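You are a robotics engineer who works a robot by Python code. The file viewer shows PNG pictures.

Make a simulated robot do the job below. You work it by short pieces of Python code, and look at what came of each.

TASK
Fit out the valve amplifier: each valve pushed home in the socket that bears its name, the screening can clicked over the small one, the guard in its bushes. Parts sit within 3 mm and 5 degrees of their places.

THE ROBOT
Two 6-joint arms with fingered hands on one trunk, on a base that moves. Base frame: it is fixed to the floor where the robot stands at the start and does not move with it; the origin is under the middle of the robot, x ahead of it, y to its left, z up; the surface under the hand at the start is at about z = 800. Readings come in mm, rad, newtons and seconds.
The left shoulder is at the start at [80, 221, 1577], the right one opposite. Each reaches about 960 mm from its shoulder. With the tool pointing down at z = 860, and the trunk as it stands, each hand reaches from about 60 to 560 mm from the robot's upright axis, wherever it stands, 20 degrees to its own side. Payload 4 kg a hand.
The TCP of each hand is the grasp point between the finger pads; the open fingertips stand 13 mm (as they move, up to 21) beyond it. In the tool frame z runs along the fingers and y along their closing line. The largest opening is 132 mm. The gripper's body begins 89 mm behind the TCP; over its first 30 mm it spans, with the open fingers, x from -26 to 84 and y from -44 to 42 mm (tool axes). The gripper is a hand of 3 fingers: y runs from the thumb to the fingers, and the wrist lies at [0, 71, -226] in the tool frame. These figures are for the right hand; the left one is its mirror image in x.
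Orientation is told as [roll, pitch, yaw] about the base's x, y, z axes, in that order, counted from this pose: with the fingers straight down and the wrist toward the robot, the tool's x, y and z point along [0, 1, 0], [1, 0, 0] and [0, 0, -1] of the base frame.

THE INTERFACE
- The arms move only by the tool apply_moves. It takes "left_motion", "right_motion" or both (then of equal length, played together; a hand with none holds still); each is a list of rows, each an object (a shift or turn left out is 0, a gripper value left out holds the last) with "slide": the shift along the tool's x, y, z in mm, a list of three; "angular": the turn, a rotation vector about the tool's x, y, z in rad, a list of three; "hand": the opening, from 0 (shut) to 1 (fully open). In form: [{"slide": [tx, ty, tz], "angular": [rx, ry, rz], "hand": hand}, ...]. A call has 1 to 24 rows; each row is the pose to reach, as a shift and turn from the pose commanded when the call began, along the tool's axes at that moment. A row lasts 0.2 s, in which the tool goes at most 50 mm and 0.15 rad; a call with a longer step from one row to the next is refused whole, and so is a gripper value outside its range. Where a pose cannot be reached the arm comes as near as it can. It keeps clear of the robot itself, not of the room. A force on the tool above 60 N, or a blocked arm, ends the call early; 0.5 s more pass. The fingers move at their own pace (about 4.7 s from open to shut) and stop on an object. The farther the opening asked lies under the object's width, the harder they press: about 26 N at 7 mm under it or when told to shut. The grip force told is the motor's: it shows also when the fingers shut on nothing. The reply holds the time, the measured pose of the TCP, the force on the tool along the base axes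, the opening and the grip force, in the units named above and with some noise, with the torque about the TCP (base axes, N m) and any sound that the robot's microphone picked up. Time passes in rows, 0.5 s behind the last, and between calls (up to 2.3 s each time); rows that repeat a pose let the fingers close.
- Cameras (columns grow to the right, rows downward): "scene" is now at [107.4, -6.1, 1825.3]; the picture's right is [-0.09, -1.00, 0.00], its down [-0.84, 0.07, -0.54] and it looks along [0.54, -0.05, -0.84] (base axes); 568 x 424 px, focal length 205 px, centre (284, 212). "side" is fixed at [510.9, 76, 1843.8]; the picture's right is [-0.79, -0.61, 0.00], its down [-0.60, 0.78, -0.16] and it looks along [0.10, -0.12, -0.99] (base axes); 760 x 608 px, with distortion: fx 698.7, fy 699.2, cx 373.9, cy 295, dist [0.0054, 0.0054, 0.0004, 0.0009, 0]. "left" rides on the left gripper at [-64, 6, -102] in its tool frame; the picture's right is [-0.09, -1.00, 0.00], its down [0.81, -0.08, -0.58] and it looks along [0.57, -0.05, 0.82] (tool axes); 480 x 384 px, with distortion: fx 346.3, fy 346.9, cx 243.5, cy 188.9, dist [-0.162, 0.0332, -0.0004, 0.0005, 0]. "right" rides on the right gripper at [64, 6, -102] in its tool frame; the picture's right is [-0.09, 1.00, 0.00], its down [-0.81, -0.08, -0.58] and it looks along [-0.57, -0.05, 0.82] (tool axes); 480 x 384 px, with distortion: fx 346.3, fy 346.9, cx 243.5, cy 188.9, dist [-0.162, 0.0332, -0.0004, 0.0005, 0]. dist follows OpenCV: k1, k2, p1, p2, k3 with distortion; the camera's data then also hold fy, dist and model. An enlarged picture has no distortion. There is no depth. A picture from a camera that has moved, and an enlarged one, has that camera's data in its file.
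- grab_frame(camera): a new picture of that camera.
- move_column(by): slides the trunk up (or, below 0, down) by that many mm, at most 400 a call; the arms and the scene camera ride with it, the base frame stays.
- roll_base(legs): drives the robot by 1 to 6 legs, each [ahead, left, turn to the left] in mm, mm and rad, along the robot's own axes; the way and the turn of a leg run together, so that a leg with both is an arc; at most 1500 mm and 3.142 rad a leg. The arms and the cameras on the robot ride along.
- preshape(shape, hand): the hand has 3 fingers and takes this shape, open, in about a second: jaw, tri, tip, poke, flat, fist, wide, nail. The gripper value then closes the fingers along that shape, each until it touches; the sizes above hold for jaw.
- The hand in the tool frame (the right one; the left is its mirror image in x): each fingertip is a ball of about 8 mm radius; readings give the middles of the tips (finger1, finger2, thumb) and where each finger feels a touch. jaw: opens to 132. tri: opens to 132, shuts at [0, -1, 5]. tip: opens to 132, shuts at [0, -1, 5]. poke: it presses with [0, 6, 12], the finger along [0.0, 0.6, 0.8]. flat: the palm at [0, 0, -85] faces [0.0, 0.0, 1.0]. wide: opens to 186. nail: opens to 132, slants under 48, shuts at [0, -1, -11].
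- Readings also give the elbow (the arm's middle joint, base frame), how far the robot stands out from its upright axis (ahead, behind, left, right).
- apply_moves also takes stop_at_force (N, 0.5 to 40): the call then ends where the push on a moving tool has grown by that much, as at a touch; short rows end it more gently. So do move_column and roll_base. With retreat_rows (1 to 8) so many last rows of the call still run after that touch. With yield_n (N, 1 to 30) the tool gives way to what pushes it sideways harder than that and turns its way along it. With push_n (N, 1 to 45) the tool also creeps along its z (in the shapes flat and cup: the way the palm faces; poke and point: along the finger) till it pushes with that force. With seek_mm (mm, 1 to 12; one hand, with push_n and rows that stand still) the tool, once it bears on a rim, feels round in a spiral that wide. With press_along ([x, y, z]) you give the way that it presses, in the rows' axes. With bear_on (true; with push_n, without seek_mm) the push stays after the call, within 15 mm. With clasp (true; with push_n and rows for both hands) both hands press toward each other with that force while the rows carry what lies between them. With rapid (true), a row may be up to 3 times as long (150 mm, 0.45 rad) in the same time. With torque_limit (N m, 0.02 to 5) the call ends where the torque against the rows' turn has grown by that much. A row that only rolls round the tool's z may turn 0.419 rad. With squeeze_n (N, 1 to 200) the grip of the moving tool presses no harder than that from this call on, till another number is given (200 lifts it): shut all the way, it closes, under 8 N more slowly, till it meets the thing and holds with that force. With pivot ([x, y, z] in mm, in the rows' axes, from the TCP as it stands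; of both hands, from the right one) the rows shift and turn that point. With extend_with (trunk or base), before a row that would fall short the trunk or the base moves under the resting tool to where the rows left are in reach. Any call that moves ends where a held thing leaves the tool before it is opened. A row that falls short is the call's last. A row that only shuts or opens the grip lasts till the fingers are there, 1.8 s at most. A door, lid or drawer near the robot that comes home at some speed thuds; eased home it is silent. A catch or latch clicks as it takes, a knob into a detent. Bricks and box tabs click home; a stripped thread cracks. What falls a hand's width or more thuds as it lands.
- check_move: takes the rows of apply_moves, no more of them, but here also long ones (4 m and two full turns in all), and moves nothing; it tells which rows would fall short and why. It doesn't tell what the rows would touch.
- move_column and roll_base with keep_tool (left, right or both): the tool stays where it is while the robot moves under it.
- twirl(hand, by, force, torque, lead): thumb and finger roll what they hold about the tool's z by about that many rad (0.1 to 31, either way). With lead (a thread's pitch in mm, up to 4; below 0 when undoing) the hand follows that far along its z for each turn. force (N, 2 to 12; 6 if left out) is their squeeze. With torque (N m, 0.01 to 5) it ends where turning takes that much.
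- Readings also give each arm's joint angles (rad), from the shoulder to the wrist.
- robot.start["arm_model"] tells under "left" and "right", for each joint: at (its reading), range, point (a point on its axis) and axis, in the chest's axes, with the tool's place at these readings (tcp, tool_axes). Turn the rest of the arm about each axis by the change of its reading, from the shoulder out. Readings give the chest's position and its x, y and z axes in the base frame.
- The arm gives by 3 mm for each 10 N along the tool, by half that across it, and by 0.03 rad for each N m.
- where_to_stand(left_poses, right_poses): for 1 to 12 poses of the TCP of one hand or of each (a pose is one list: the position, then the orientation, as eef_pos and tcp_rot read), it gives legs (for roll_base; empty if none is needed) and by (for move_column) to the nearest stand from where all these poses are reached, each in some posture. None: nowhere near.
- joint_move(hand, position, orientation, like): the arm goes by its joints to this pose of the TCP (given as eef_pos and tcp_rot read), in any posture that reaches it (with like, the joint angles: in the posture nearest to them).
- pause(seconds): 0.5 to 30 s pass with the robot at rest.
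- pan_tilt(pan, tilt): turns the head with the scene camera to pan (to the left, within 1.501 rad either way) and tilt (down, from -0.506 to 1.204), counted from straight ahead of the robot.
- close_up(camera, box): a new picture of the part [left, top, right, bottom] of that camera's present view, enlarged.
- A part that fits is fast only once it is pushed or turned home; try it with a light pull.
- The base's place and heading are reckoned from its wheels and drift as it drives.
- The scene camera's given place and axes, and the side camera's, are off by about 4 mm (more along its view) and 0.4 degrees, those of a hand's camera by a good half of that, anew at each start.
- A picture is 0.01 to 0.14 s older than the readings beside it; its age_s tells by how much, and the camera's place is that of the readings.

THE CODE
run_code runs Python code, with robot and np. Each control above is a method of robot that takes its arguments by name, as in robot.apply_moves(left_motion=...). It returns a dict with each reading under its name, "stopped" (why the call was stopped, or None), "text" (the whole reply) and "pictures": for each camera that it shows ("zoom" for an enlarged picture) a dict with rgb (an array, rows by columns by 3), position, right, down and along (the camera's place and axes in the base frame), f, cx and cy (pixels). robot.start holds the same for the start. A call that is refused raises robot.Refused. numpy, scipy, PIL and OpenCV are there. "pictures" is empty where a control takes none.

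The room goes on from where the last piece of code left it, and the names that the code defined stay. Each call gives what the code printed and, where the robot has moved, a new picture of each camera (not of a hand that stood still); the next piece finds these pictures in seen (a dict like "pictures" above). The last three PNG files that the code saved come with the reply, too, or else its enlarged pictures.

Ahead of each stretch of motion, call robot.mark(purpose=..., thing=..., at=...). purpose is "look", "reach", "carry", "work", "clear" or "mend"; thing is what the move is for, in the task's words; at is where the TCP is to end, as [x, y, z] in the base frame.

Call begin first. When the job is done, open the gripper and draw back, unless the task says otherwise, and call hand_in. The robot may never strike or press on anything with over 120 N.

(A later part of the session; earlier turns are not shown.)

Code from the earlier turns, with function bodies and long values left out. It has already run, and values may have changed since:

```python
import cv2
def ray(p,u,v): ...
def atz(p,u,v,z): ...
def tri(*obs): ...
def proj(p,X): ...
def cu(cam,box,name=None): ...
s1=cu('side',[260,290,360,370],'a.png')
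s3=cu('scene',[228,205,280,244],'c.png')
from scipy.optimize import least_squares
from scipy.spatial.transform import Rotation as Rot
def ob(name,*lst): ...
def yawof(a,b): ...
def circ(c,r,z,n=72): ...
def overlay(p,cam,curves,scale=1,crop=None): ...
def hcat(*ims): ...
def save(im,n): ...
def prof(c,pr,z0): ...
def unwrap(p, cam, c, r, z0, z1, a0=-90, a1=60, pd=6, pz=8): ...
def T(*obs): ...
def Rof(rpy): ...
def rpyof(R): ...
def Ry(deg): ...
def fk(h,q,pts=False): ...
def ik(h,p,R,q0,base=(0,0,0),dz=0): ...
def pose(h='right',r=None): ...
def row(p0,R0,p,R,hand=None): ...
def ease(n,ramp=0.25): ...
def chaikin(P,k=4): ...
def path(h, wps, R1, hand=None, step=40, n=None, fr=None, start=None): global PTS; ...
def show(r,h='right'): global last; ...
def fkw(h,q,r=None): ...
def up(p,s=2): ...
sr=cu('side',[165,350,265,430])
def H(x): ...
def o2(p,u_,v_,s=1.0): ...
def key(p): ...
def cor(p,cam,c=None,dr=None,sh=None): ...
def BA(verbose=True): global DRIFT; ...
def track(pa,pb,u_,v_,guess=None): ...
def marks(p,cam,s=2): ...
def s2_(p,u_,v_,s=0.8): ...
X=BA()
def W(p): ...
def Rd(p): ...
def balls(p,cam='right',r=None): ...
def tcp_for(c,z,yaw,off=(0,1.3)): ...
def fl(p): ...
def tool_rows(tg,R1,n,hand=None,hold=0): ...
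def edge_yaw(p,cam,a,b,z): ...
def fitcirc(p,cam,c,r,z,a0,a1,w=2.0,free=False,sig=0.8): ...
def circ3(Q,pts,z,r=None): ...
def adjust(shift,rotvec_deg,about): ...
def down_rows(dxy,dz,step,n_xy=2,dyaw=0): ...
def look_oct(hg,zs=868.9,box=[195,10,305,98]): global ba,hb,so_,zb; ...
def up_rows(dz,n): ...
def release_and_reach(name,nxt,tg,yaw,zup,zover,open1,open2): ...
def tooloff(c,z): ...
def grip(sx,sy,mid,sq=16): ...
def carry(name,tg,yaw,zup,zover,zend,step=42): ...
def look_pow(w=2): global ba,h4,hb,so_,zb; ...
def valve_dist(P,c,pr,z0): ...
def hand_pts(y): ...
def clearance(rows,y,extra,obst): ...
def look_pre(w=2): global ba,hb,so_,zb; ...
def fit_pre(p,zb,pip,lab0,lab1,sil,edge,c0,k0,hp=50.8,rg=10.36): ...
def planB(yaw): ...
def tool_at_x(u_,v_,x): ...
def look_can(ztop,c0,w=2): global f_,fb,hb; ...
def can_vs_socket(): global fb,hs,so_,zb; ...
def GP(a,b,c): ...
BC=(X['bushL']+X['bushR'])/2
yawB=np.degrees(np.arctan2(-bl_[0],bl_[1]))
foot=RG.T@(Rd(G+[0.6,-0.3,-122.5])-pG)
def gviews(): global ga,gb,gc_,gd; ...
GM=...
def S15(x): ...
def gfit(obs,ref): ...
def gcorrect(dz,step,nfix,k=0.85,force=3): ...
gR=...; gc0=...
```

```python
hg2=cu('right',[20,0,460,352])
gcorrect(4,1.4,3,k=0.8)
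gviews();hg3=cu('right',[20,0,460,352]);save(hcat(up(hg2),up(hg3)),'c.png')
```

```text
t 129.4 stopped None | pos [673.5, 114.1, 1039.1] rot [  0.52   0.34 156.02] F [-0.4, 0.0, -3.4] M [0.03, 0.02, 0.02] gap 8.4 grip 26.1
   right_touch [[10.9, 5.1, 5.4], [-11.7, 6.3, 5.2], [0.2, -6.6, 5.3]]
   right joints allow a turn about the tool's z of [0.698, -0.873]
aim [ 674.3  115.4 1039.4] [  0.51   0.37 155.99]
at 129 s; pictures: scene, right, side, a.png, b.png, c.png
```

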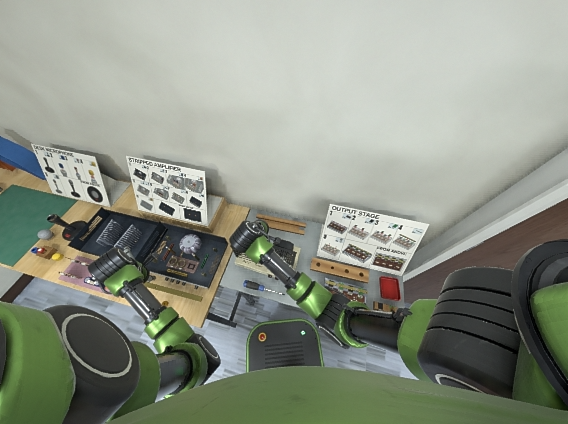

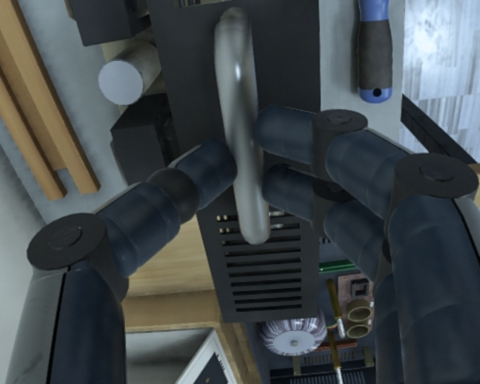

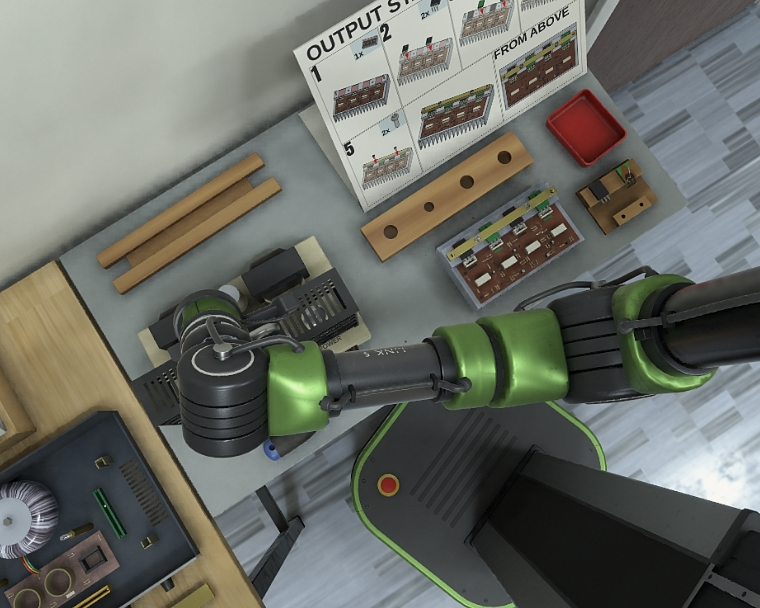

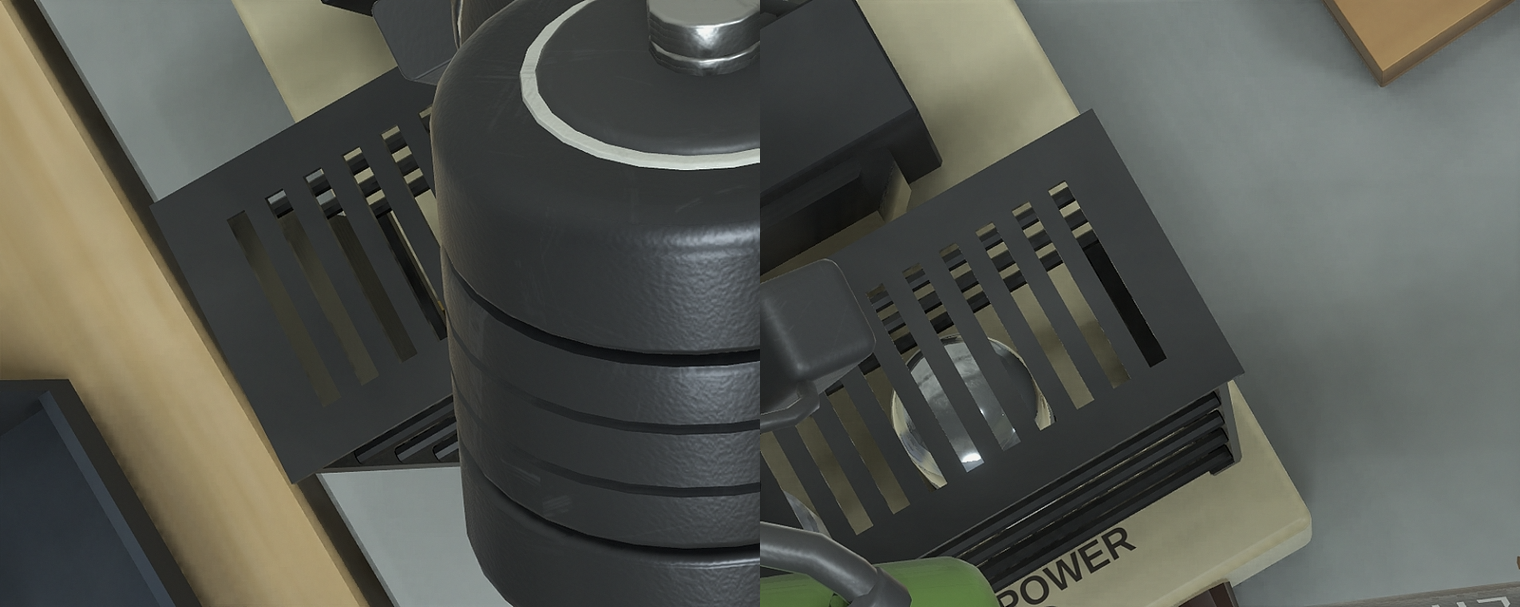

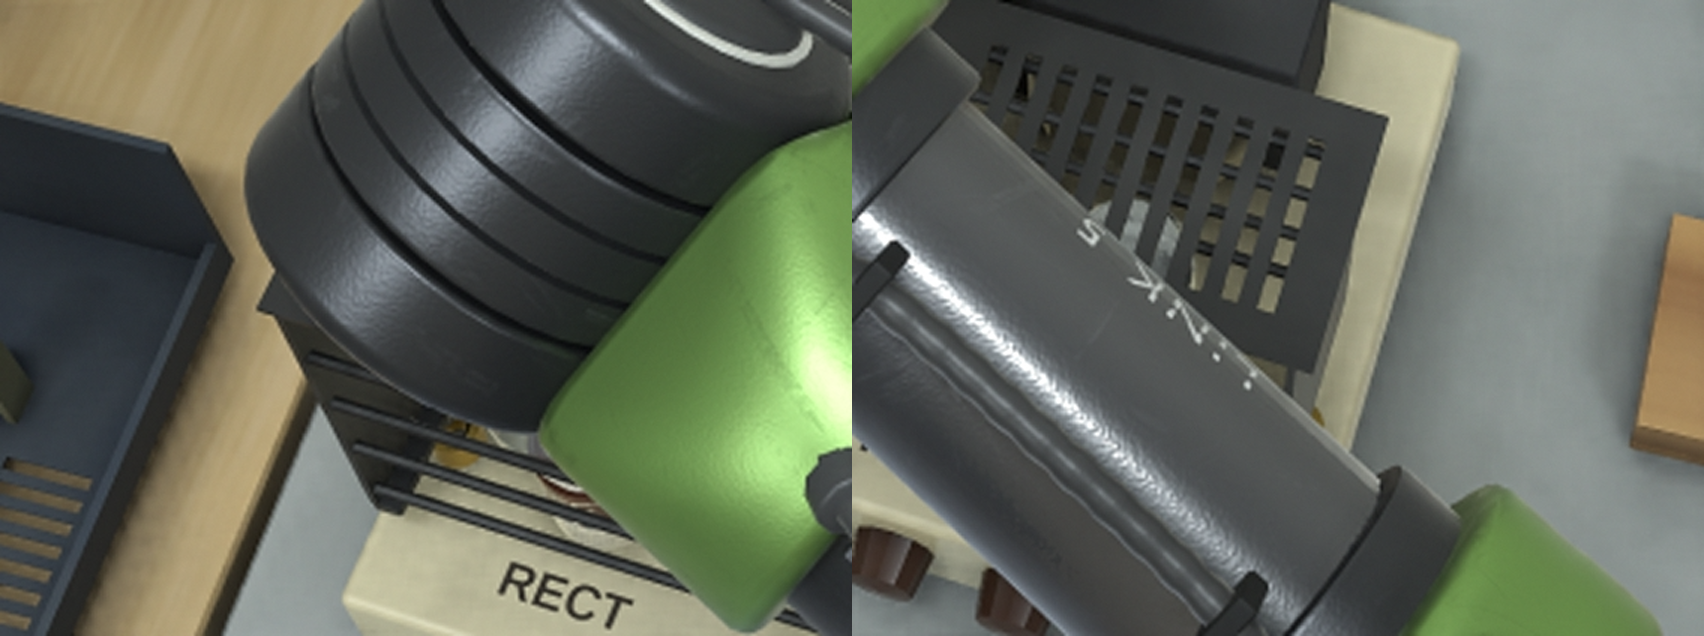

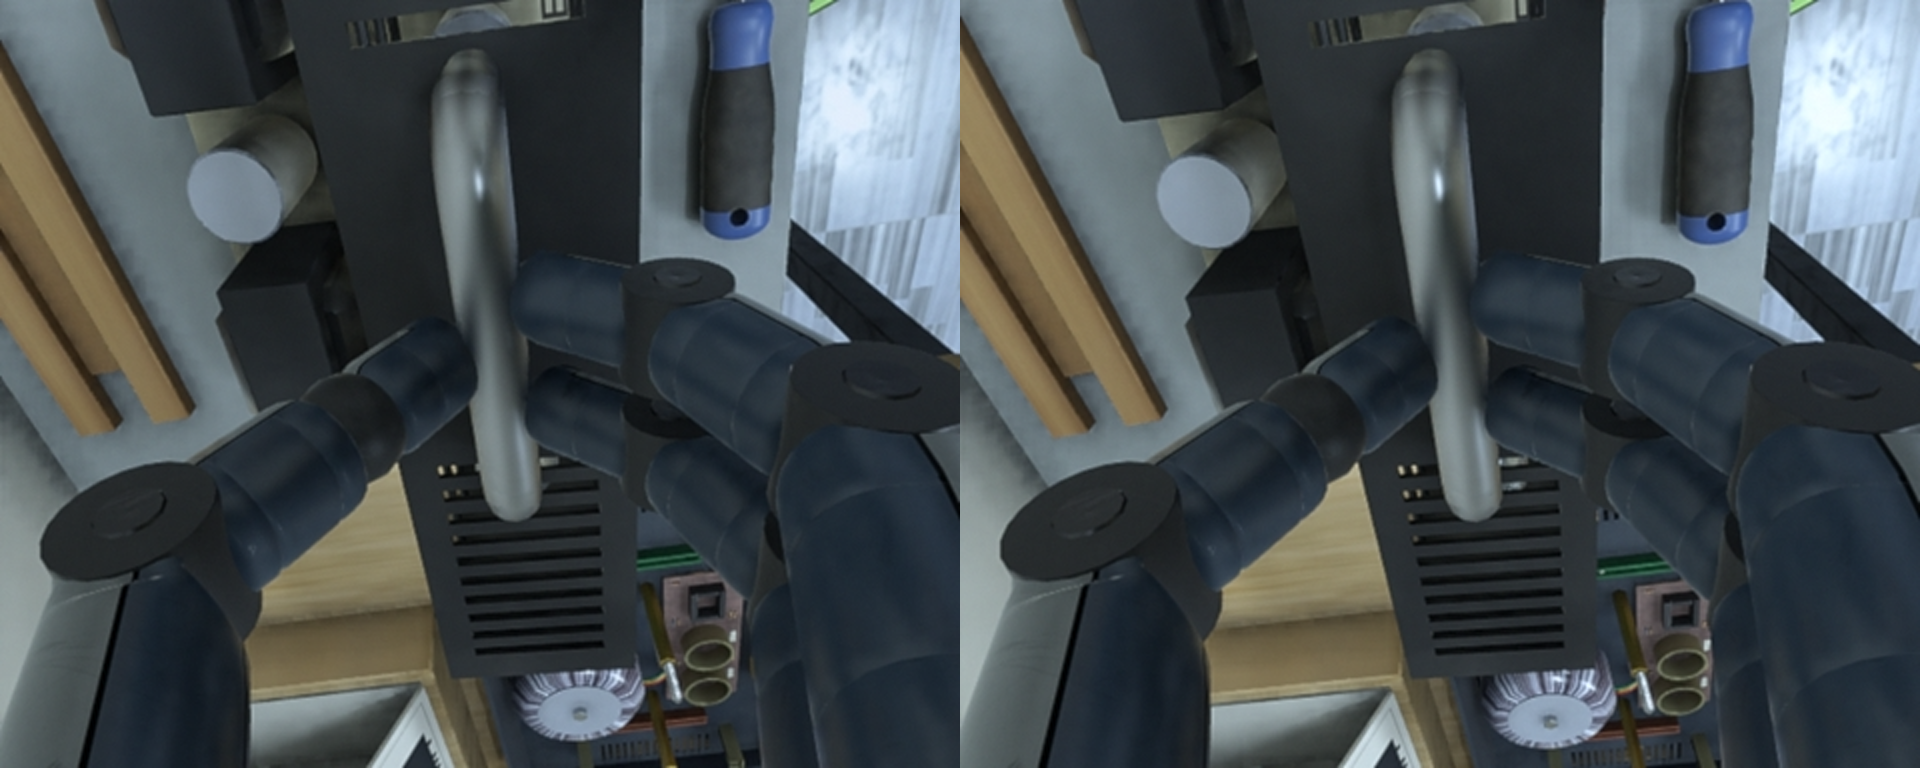

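```python
gc0,gR=gfit([('BL','side',gb,148,206,1.5),('FL','side',gb,291,485,1),('BR','side',ga,331,108,1),('FR','side',ga,485,373,1),('fR','side',ga,482,460,2),
 ('FL','scene',gd,S15(256),S15(309),1.2),('fL','scene',gd,S15(377),S15(511),1.5),('BR','scene',gc_,S15(537),S15(118),1),('FR','scene',gc_,S15(462),S15(373),1.5)],[])
```

```text
top [ 675.7  113.4 1008.3] hand says [ 675.3  110.3 1007.8] tilt/yaw [  0.28   0.78 -22.66] [ 0.0008 -0.0009] [ 0.3  0.6 -0.2 -0.2  0.8  0.9 -0.7 -1.1  0.2 -0.1  0.1  0.1 -0.  -0.5 -0.  -0.1 -0.6  0.   0.8 -0.9  0.3]
bushL [-1.8  0.5 13. ]
bushR [-1.8  0.4 13.2]
at 129 s; pictures: none, as the robot has not moved
```

```python
robot.mark(purpose='work',thing='guard',at=fl([673.3,114.3,1020.5]))
gcorrect(17,1.7,2,k=0.8,force=4)
gviews()
```

```text
t 132.5 stopped None | pos [673.9, 115.3, 1023.7] rot [  0.4    0.8  155.96] F [-0.3, -1.4, 0.5] M [-0.03, 0.02, 0.01] gap 8.4 grip 26.0
   right_touch [[10.9, 5.2, 5.4], [-11.7, 6.2, 5.2], [0.8, -5.5, 5.4]]
   right joints allow a turn about the tool's z of [0.698, -0.873]
aim [ 673.2  114.4 1022.1] [  0.47   1.01 156.01]
at 132 s; pictures: scene, right, side, a.png, b.png
```

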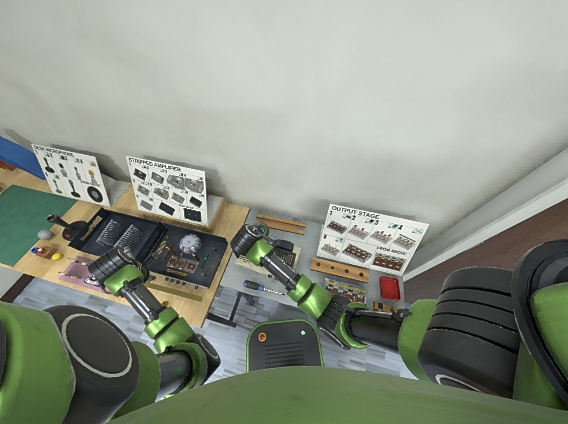

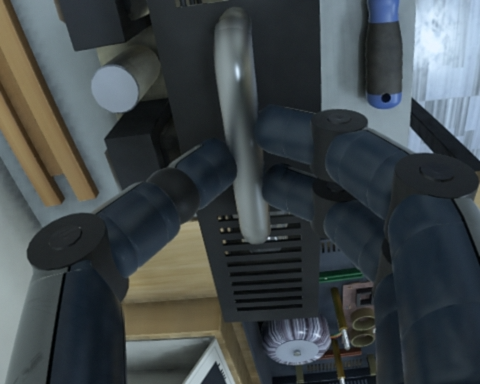

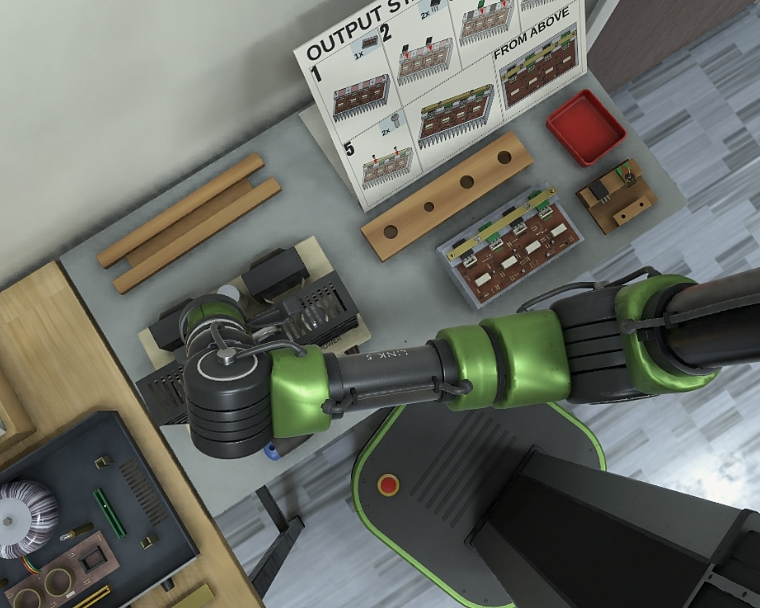

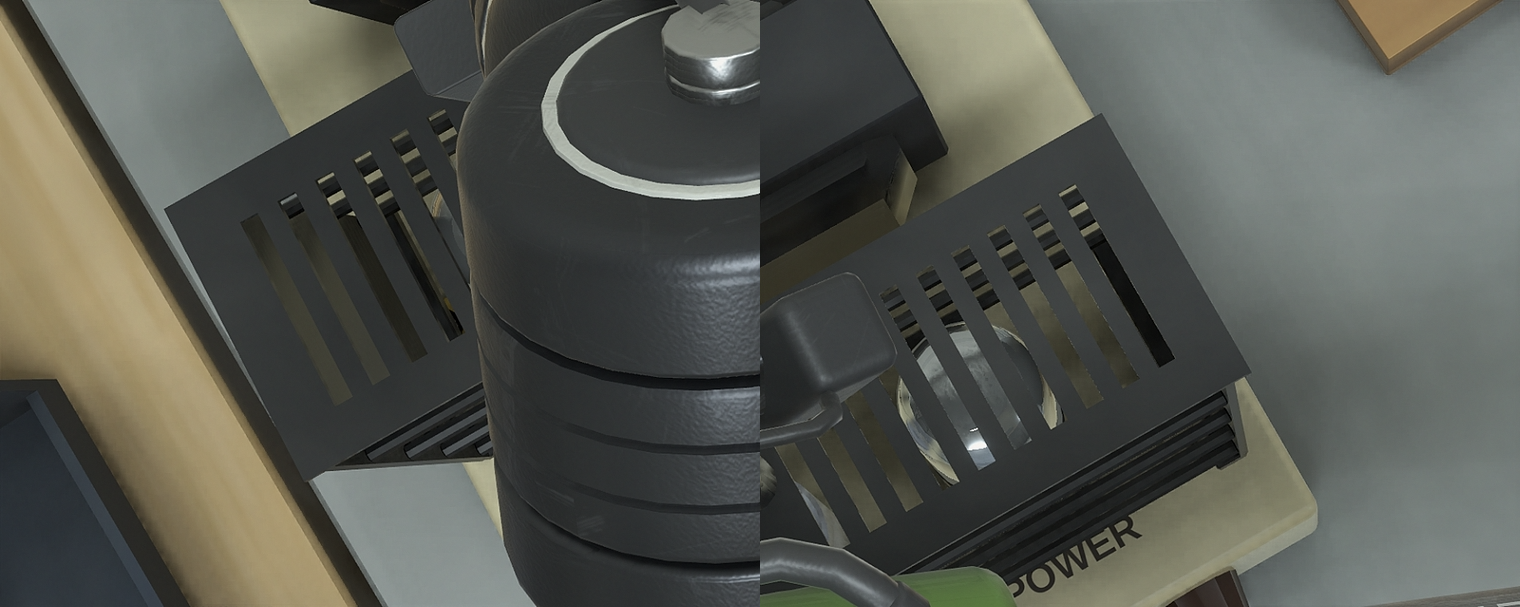

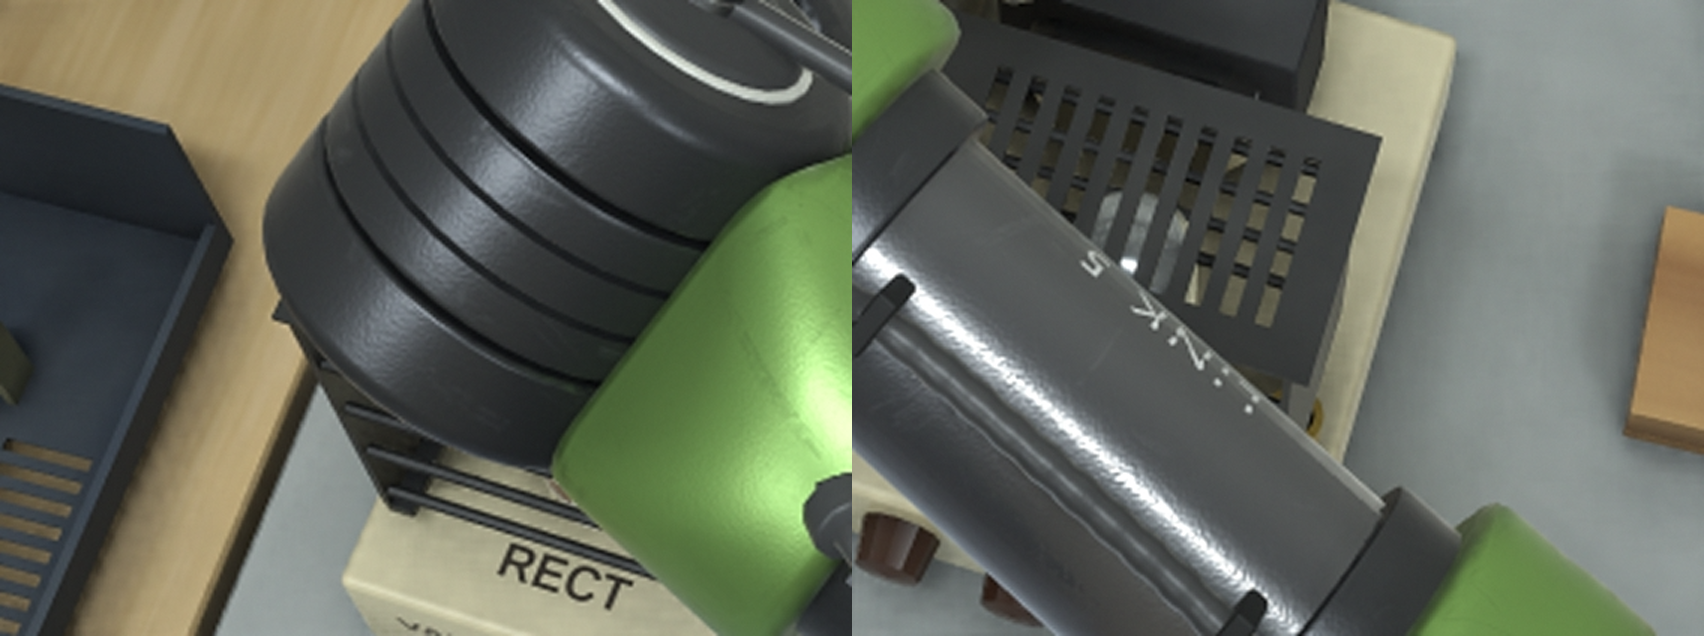

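```python
gc0,gR=gfit([('BL','side',gb,164,209,1),('FL','side',gb,307,481,1.5),('BR','side',ga,342,113,1),('FR','side',ga,492,372,1),('fR','side',ga,488,454,2),
 ('FL','scene',gd,S15(272),S15(317),1.2),('fL','scene',gd,S15(390),S15(511),1.5),('BR','scene',gc_,S15(531),S15(137),1),('FR','scene',gc_,S15(457),S15(386),1.5)],[])
e_=[np.linalg.norm((gc0+gR@[0,sg*131.7,-128]-X[n])[:2]) for n,sg in(('bushL',1),('bushR',-1))]
assert max(e_)<2
r=robot.apply_moves(right_motion=down_rows([0,0],7.5,1.25),stop_at_force=16);show(r)
gviews()
```

```text
top [675.8 113.3 991.5] hand says [677.  111.3 992.4] tilt/yaw [  0.19   0.47 -22.68] [ 0.0005 -0.0006] [ 0.6  0.1 -1.3  0.5  0.4  0.  -0.  -0.5  0.1 -0.1  0.1  0.2  0.2 -0.5 -0.4  0.3 -0.2 -0.4  0.5 -0.6 -0.6]
bushL [-1.   0.2 -3.7]
bushR [-1.1  0.2 -3.7]
t 134.2 stopped None | pos [673.5, 115.7, 1022.0] rot [  0.11   1.03 155.96] F [-1.1, 0.0, 16.2] M [-0.03, 0.01, -0.03] gap 9.0 grip 25.9
   right_touch [[11.6, 5.8, 4.3], [-12.6, 6.3, 4.1], [0.4, -5.6, 3.9]]
   right joints allow a turn about the tool's z of [0.873, -0.873]
at 134 s; pictures: scene, side, a.png, b.png
```

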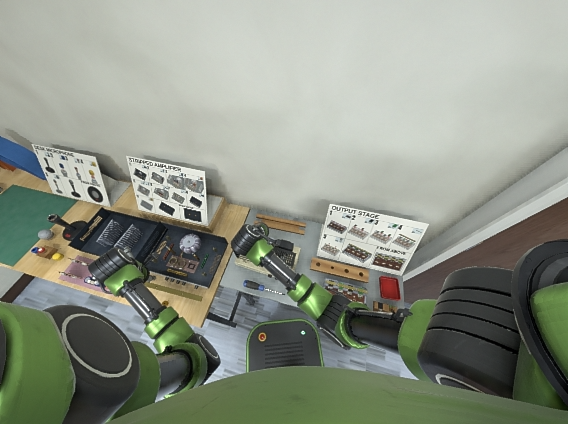

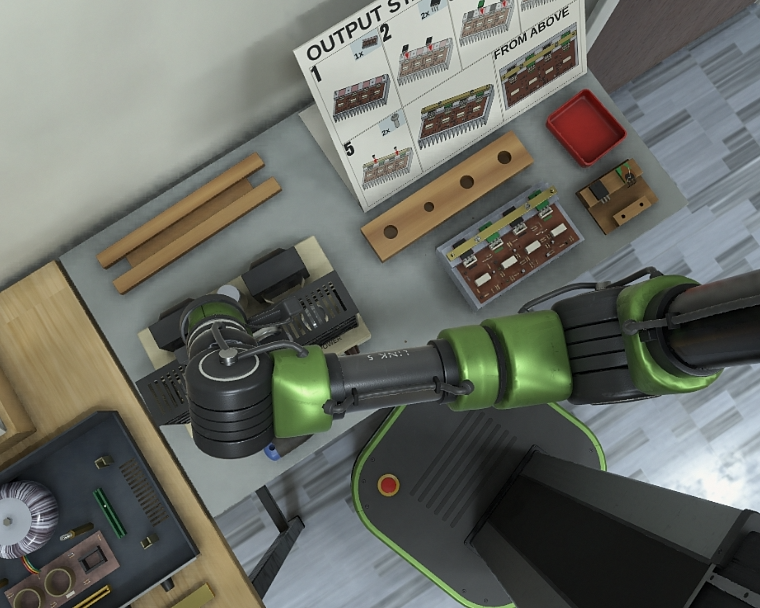

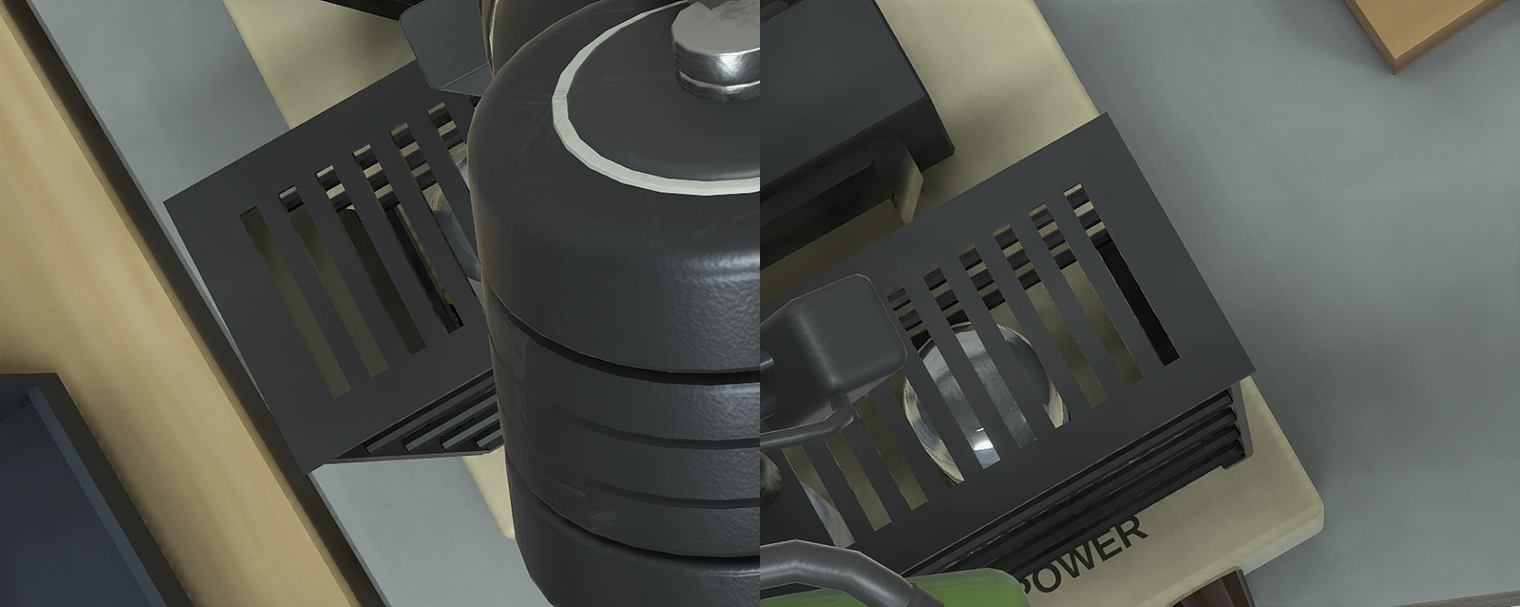

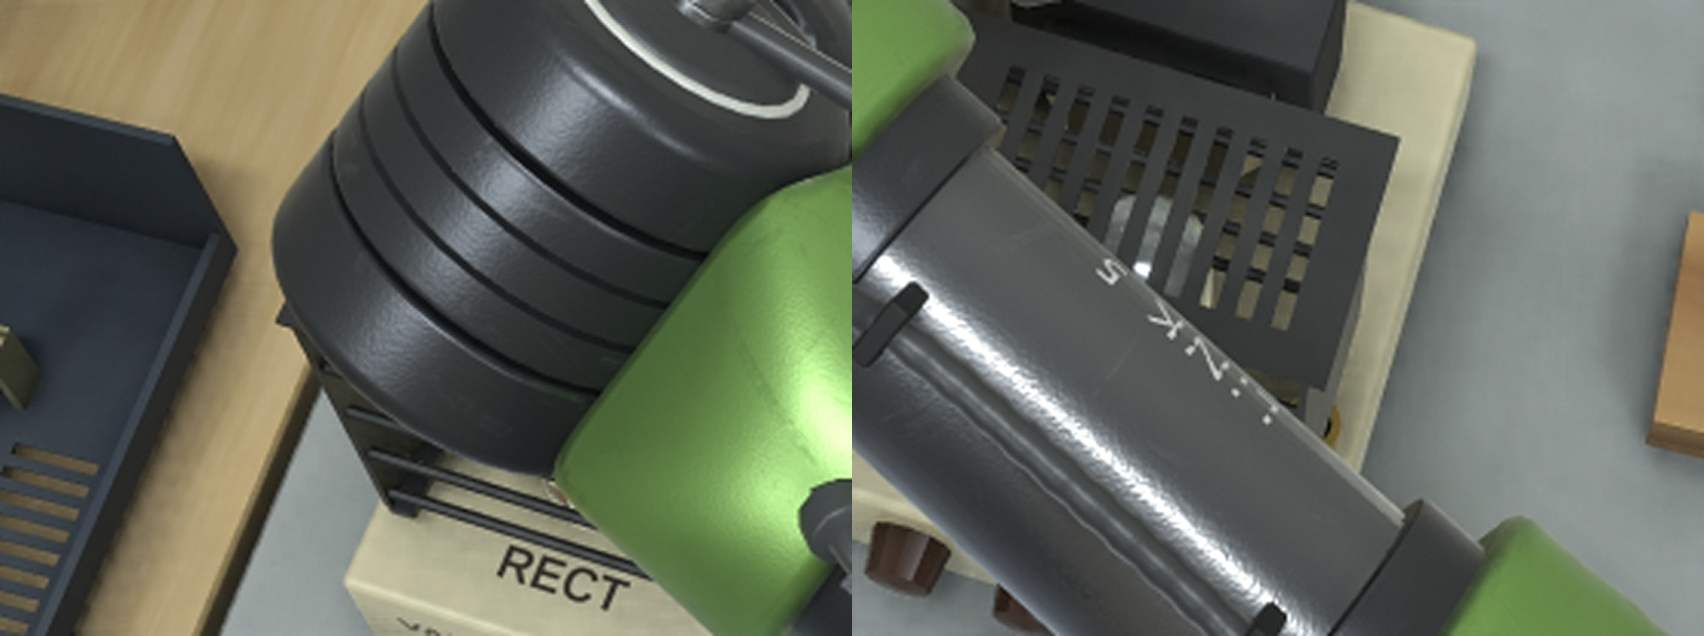

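```python
st1=cu('side',[215,140,295,204]);st2=cu('side',[85,240,165,304]);st3=cu('scene',[283,212,313,240])
save(hcat(st2['rgb'],st1['rgb']),'a.png');save(up(st3),'b.png')
bt=fitcirc(sr,'side',X['bushL'],7.5,867.2,150,300,w=0.8,free=True);print(bt)
save(hcat(overlay(sr,'side',[circ(X['bushL'],7.5,867.2),circ(X['bushL'],7.5,853.7),circ(X['RECT'],16.45,868.9),circ(X['RECT'],16.45,853.7)],3,[50,170,450,460]),overlay(s3,'scene',[circ(X[k],7.5,z_) for k in('bushL','bushR') for z_ in(867.2,853.7)]+[circ(X['P2'],16.45,853.7)],4,[390,170,560,290])),'c.png')
```

```text
(array([726.62, 235.07]), 7.48, 0.01)
at 134 s; pictures: a.png, b.png, c.png
```

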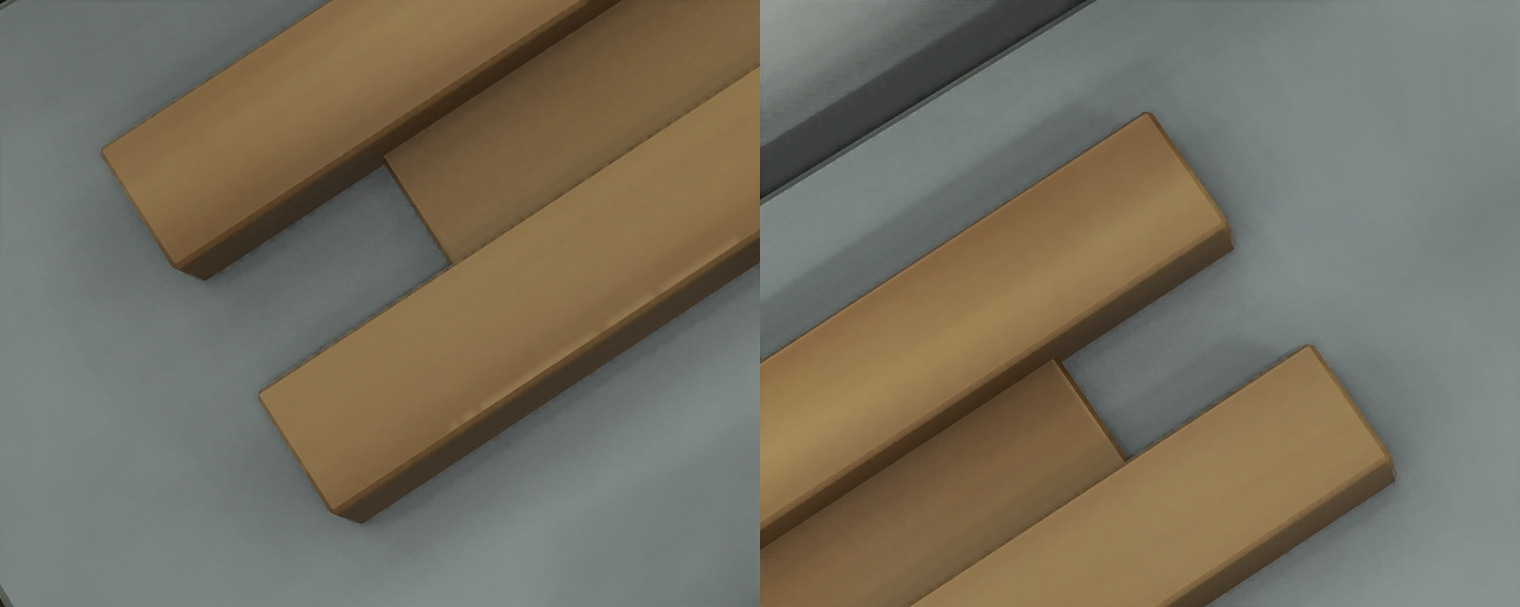

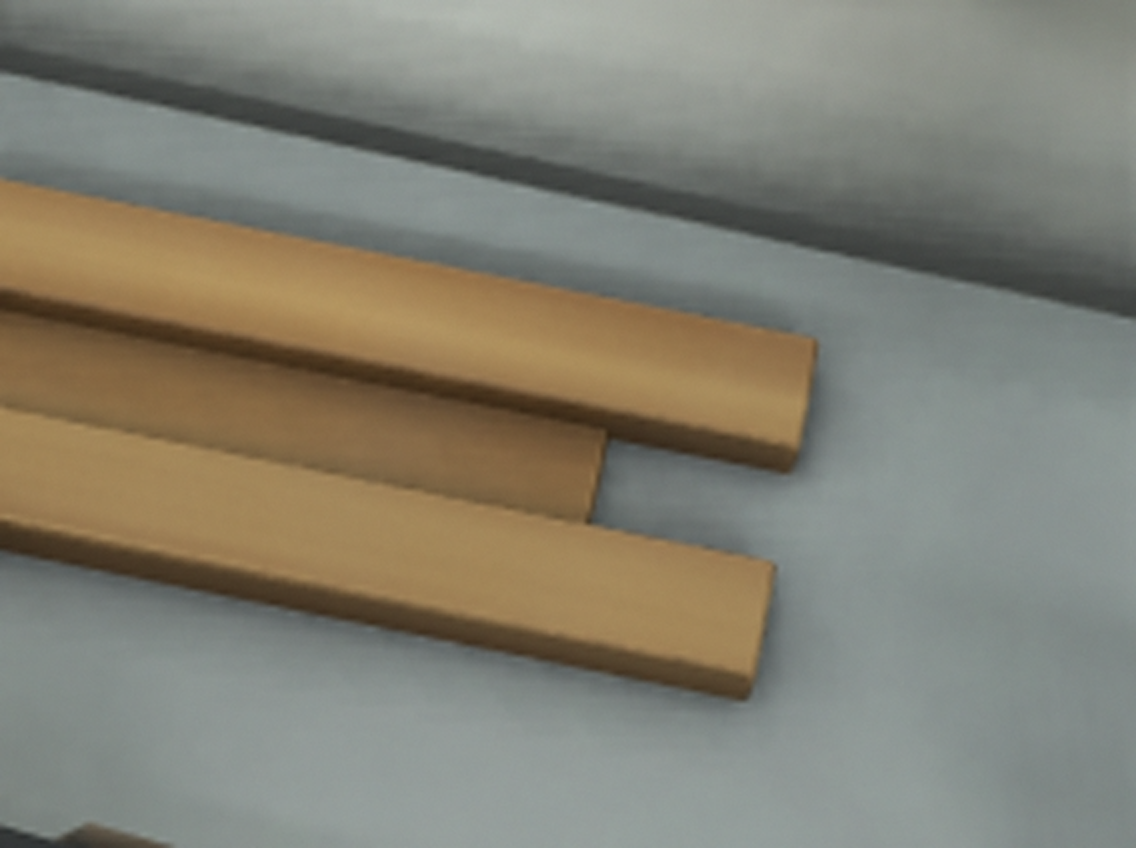

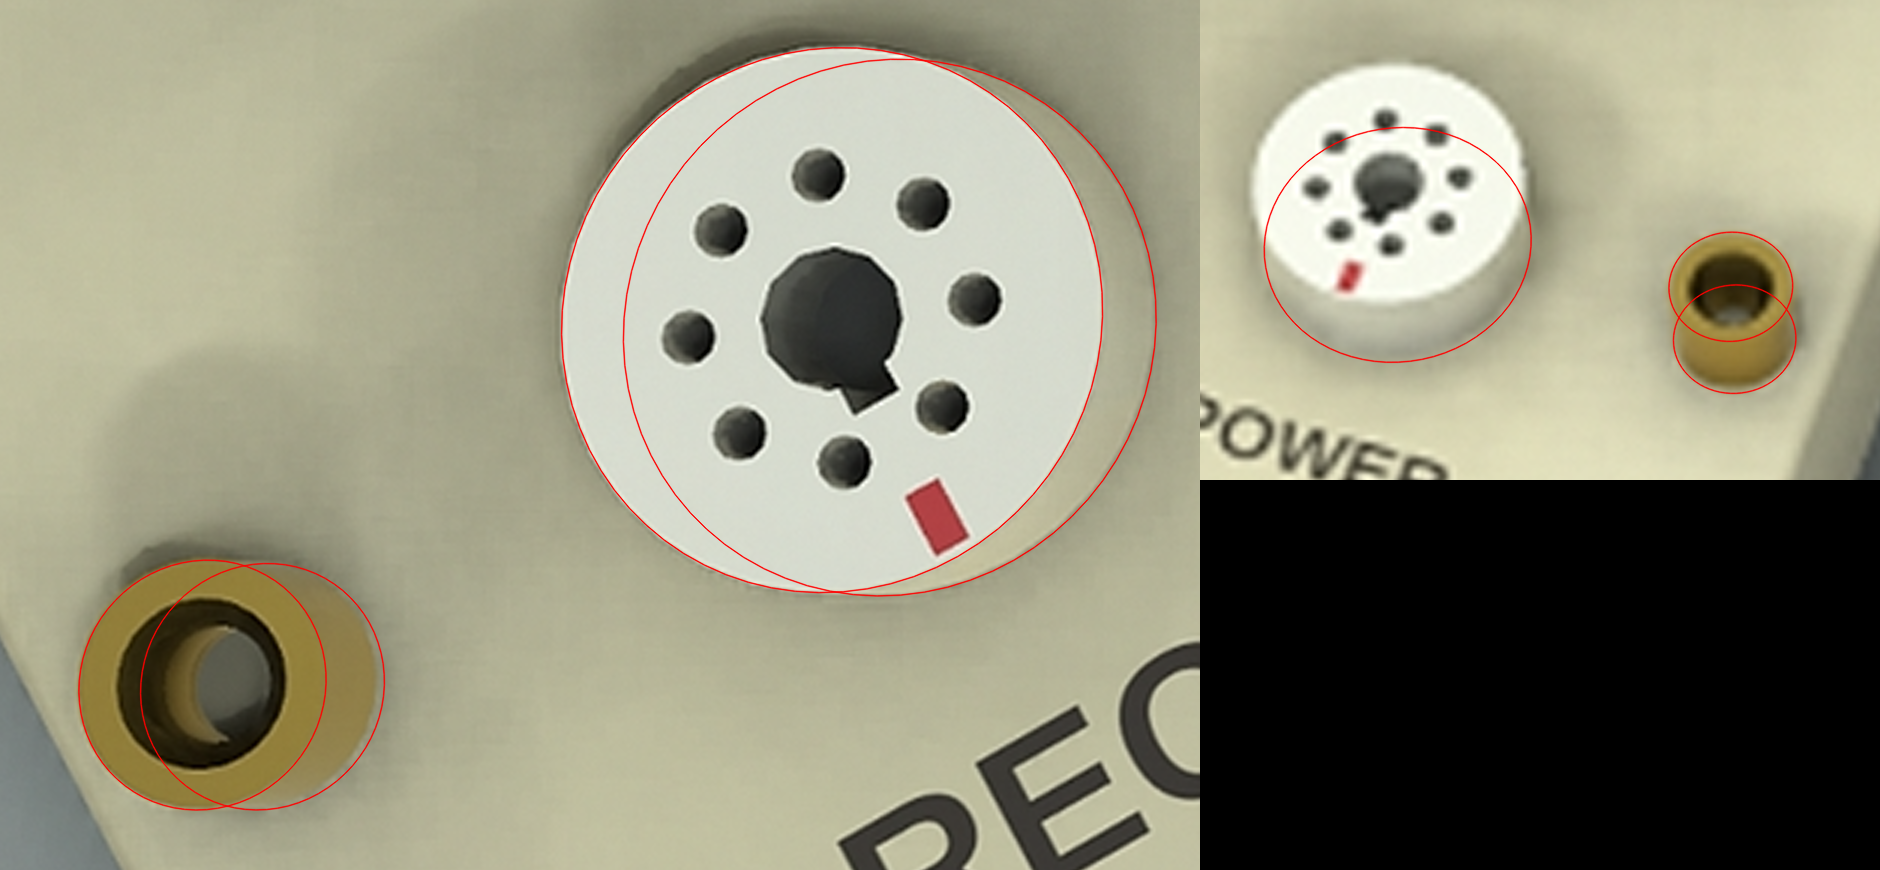

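```python
Q=cor(st2,'side');Pb=atz(Q,362,523,801.5)
print([(h,proj(Q,Pb+[0,0,h])[0].round()) for h in(11,12,13,14,15)])
pa_=cu('side',[130,360,200,416])
r=robot.apply_moves(right_motion=down_rows([0,0],4.5,1.5),stop_at_force=14);show(r)
pb_=cu('side',[130,360,200,416]);save(hcat(pa_['rgb'],pb_['rgb']),'a.png')
A_=cv2.cvtColor(pa_['rgb'],cv2.COLOR_RGB2GRAY).astype(np.float32);B_=cv2.cvtColor(pb_['rgb'],cv2.COLOR_RGB2GRAY).astype(np.float32)
print(cv2.phaseCorrelate(A_[150:450,120:420],B_[150:450,120:420]),proj(cor(pa_,'side'),[gc0+gR@GM['BL'],gc0+gR@GM['BL']-[0,0,1]]))
```

```text
[(11, array([337., 512.])), (12, array([335., 511.])), (13, array([333., 510.])), (14, array([330., 509.])), (15, array([328., 508.]))]
t 135.0 stopped None | pos [673.1, 115.3, 1020.8] rot [  0.06   1.09 155.96] F [-2.0, -3.0, 21.7] M [-0.02, 0.0, 0.04] gap 9.3 grip 25.9
   right_touch [[11.0, 5.5, 3.9], [-11.8, 6.1, 3.9], [-0.4, -5.9, 4.4]]
   right joints allow a turn about the tool's z of [0.873, -0.873]
((-0.5088697056524154, -0.19305912607993037), 1.0058795564439562) [[ 54.68305433 243.20392508]
 [ 57.69744803 243.52397416]]
at 135 s; pictures: scene, side, a.png
```

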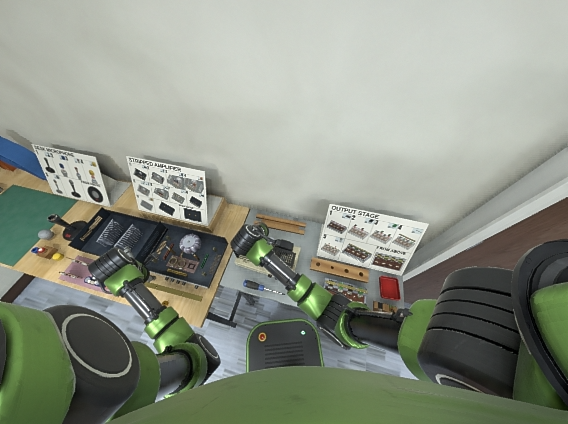

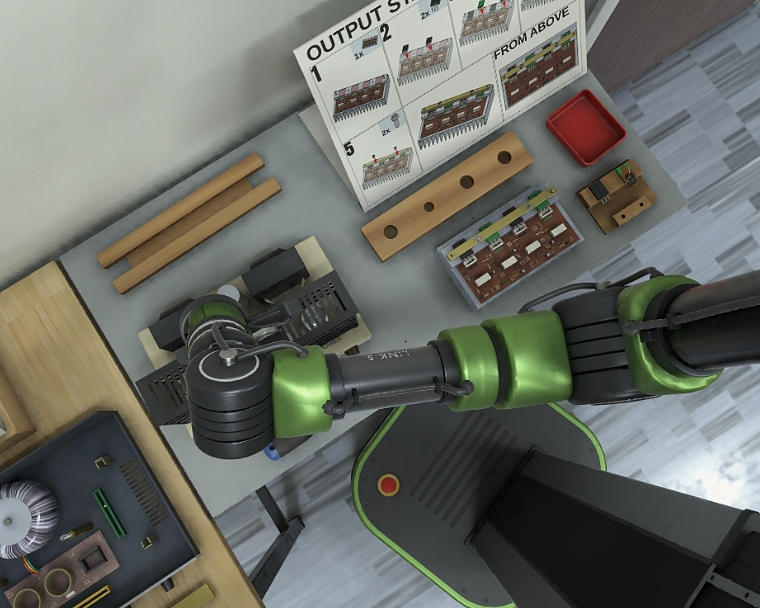

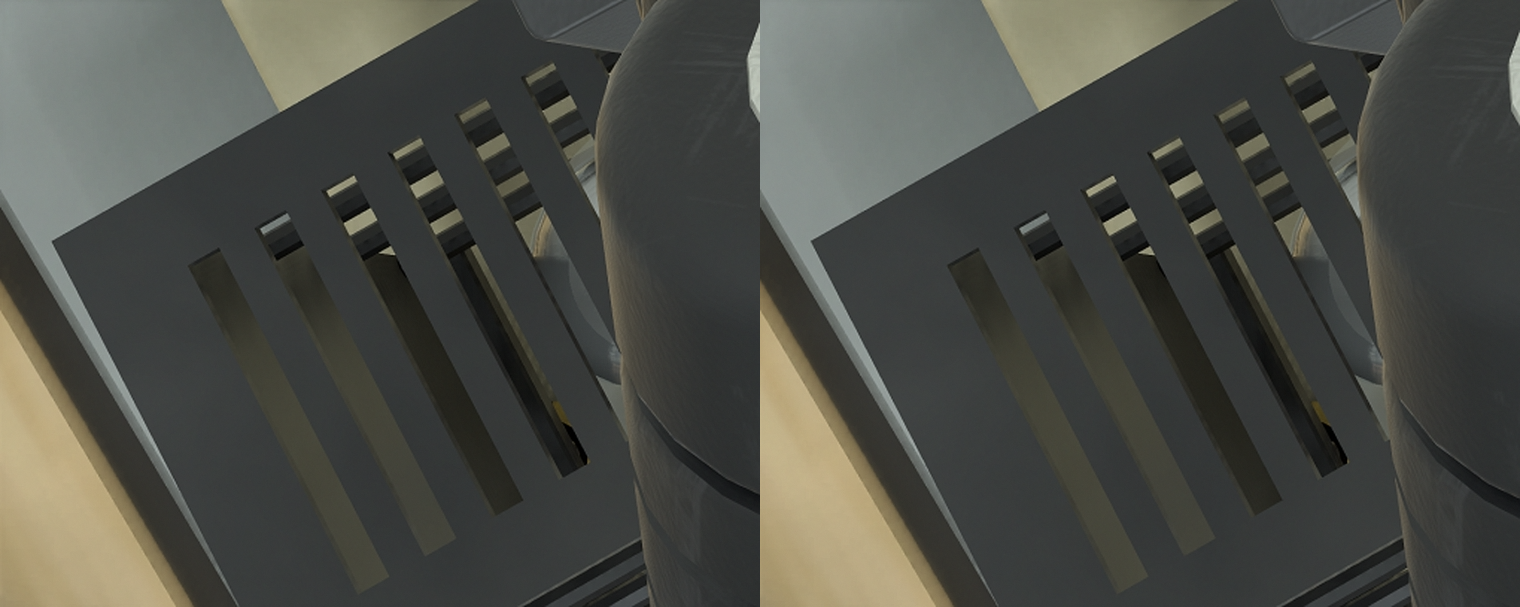

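```python
def gap_(z): 
    return [np.linalg.norm(a[0]-b[0]) for a,b in[(fitcirc(sr,'side',X['bushL'],5.1,z[0],0,360,w=0.6,free=True),fitcirc(s1,'side',X['bushR'],5.1,z[0],0,360,w=0.6,free=True)),(fitcirc(sr,'side',X['RECT'],16.45,z[1],0,360,w=0.5,free=True),fitcirc(s1,'side',X['P2'],16.45,z[1],0,360,w=0.5,free=True))]]
g_=gap_((867.2,868.9));print(g_,g_[0]/264,g_[1]/176,np.linalg.norm(X['gBL']-X['gBR'])/280)
for n,p,a,b,rr_,zt in(('bushL',sr,0,80,7.48,867.2),('RECT',sr,0,70,16.45,868.9)):
    c_=fitcirc(p,'side',X[n],rr_,zt,150,300,w=0.6)[0]
    print(n,[(h,(fitcirc(p,'side',c_,rr_,zt-h,a,b,w=0.9)[0]-c_).round(2)) for h in((11,12,13,14) if n=='bushL' else (14,15,16))])
pr_=cu('side',[305,255,375,311]);pl_=cu('side',[130,360,200,416]);pf_=cu('side',[320,295,390,351])
e1_=cu('scene',[278,258,302,276]);e2_=cu('scene',[230,246,254,264])
save(hcat(pl_['rgb'],pr_['rgb']),'a.png');save(hcat(up(e2_,1.5),up(e1_,1.5)),'b.png')
```

```text
[263.3155409390034, 175.68856678793873] 0.9974073520416796 0.9982304931132883 0.9969288526063311
bushL [(11, array([-0.19, -0.19])), (12, array([ 0.02, -0.03])), (13, array([0.24, 0.12])), (14, array([0.45, 0.28]))]
RECT [(14, array([-0.08, -0.06])), (15, array([0.11, 0.05])), (16, array([0.3 , 0.16]))]
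at 135 s; pictures: a.png, b.png
```

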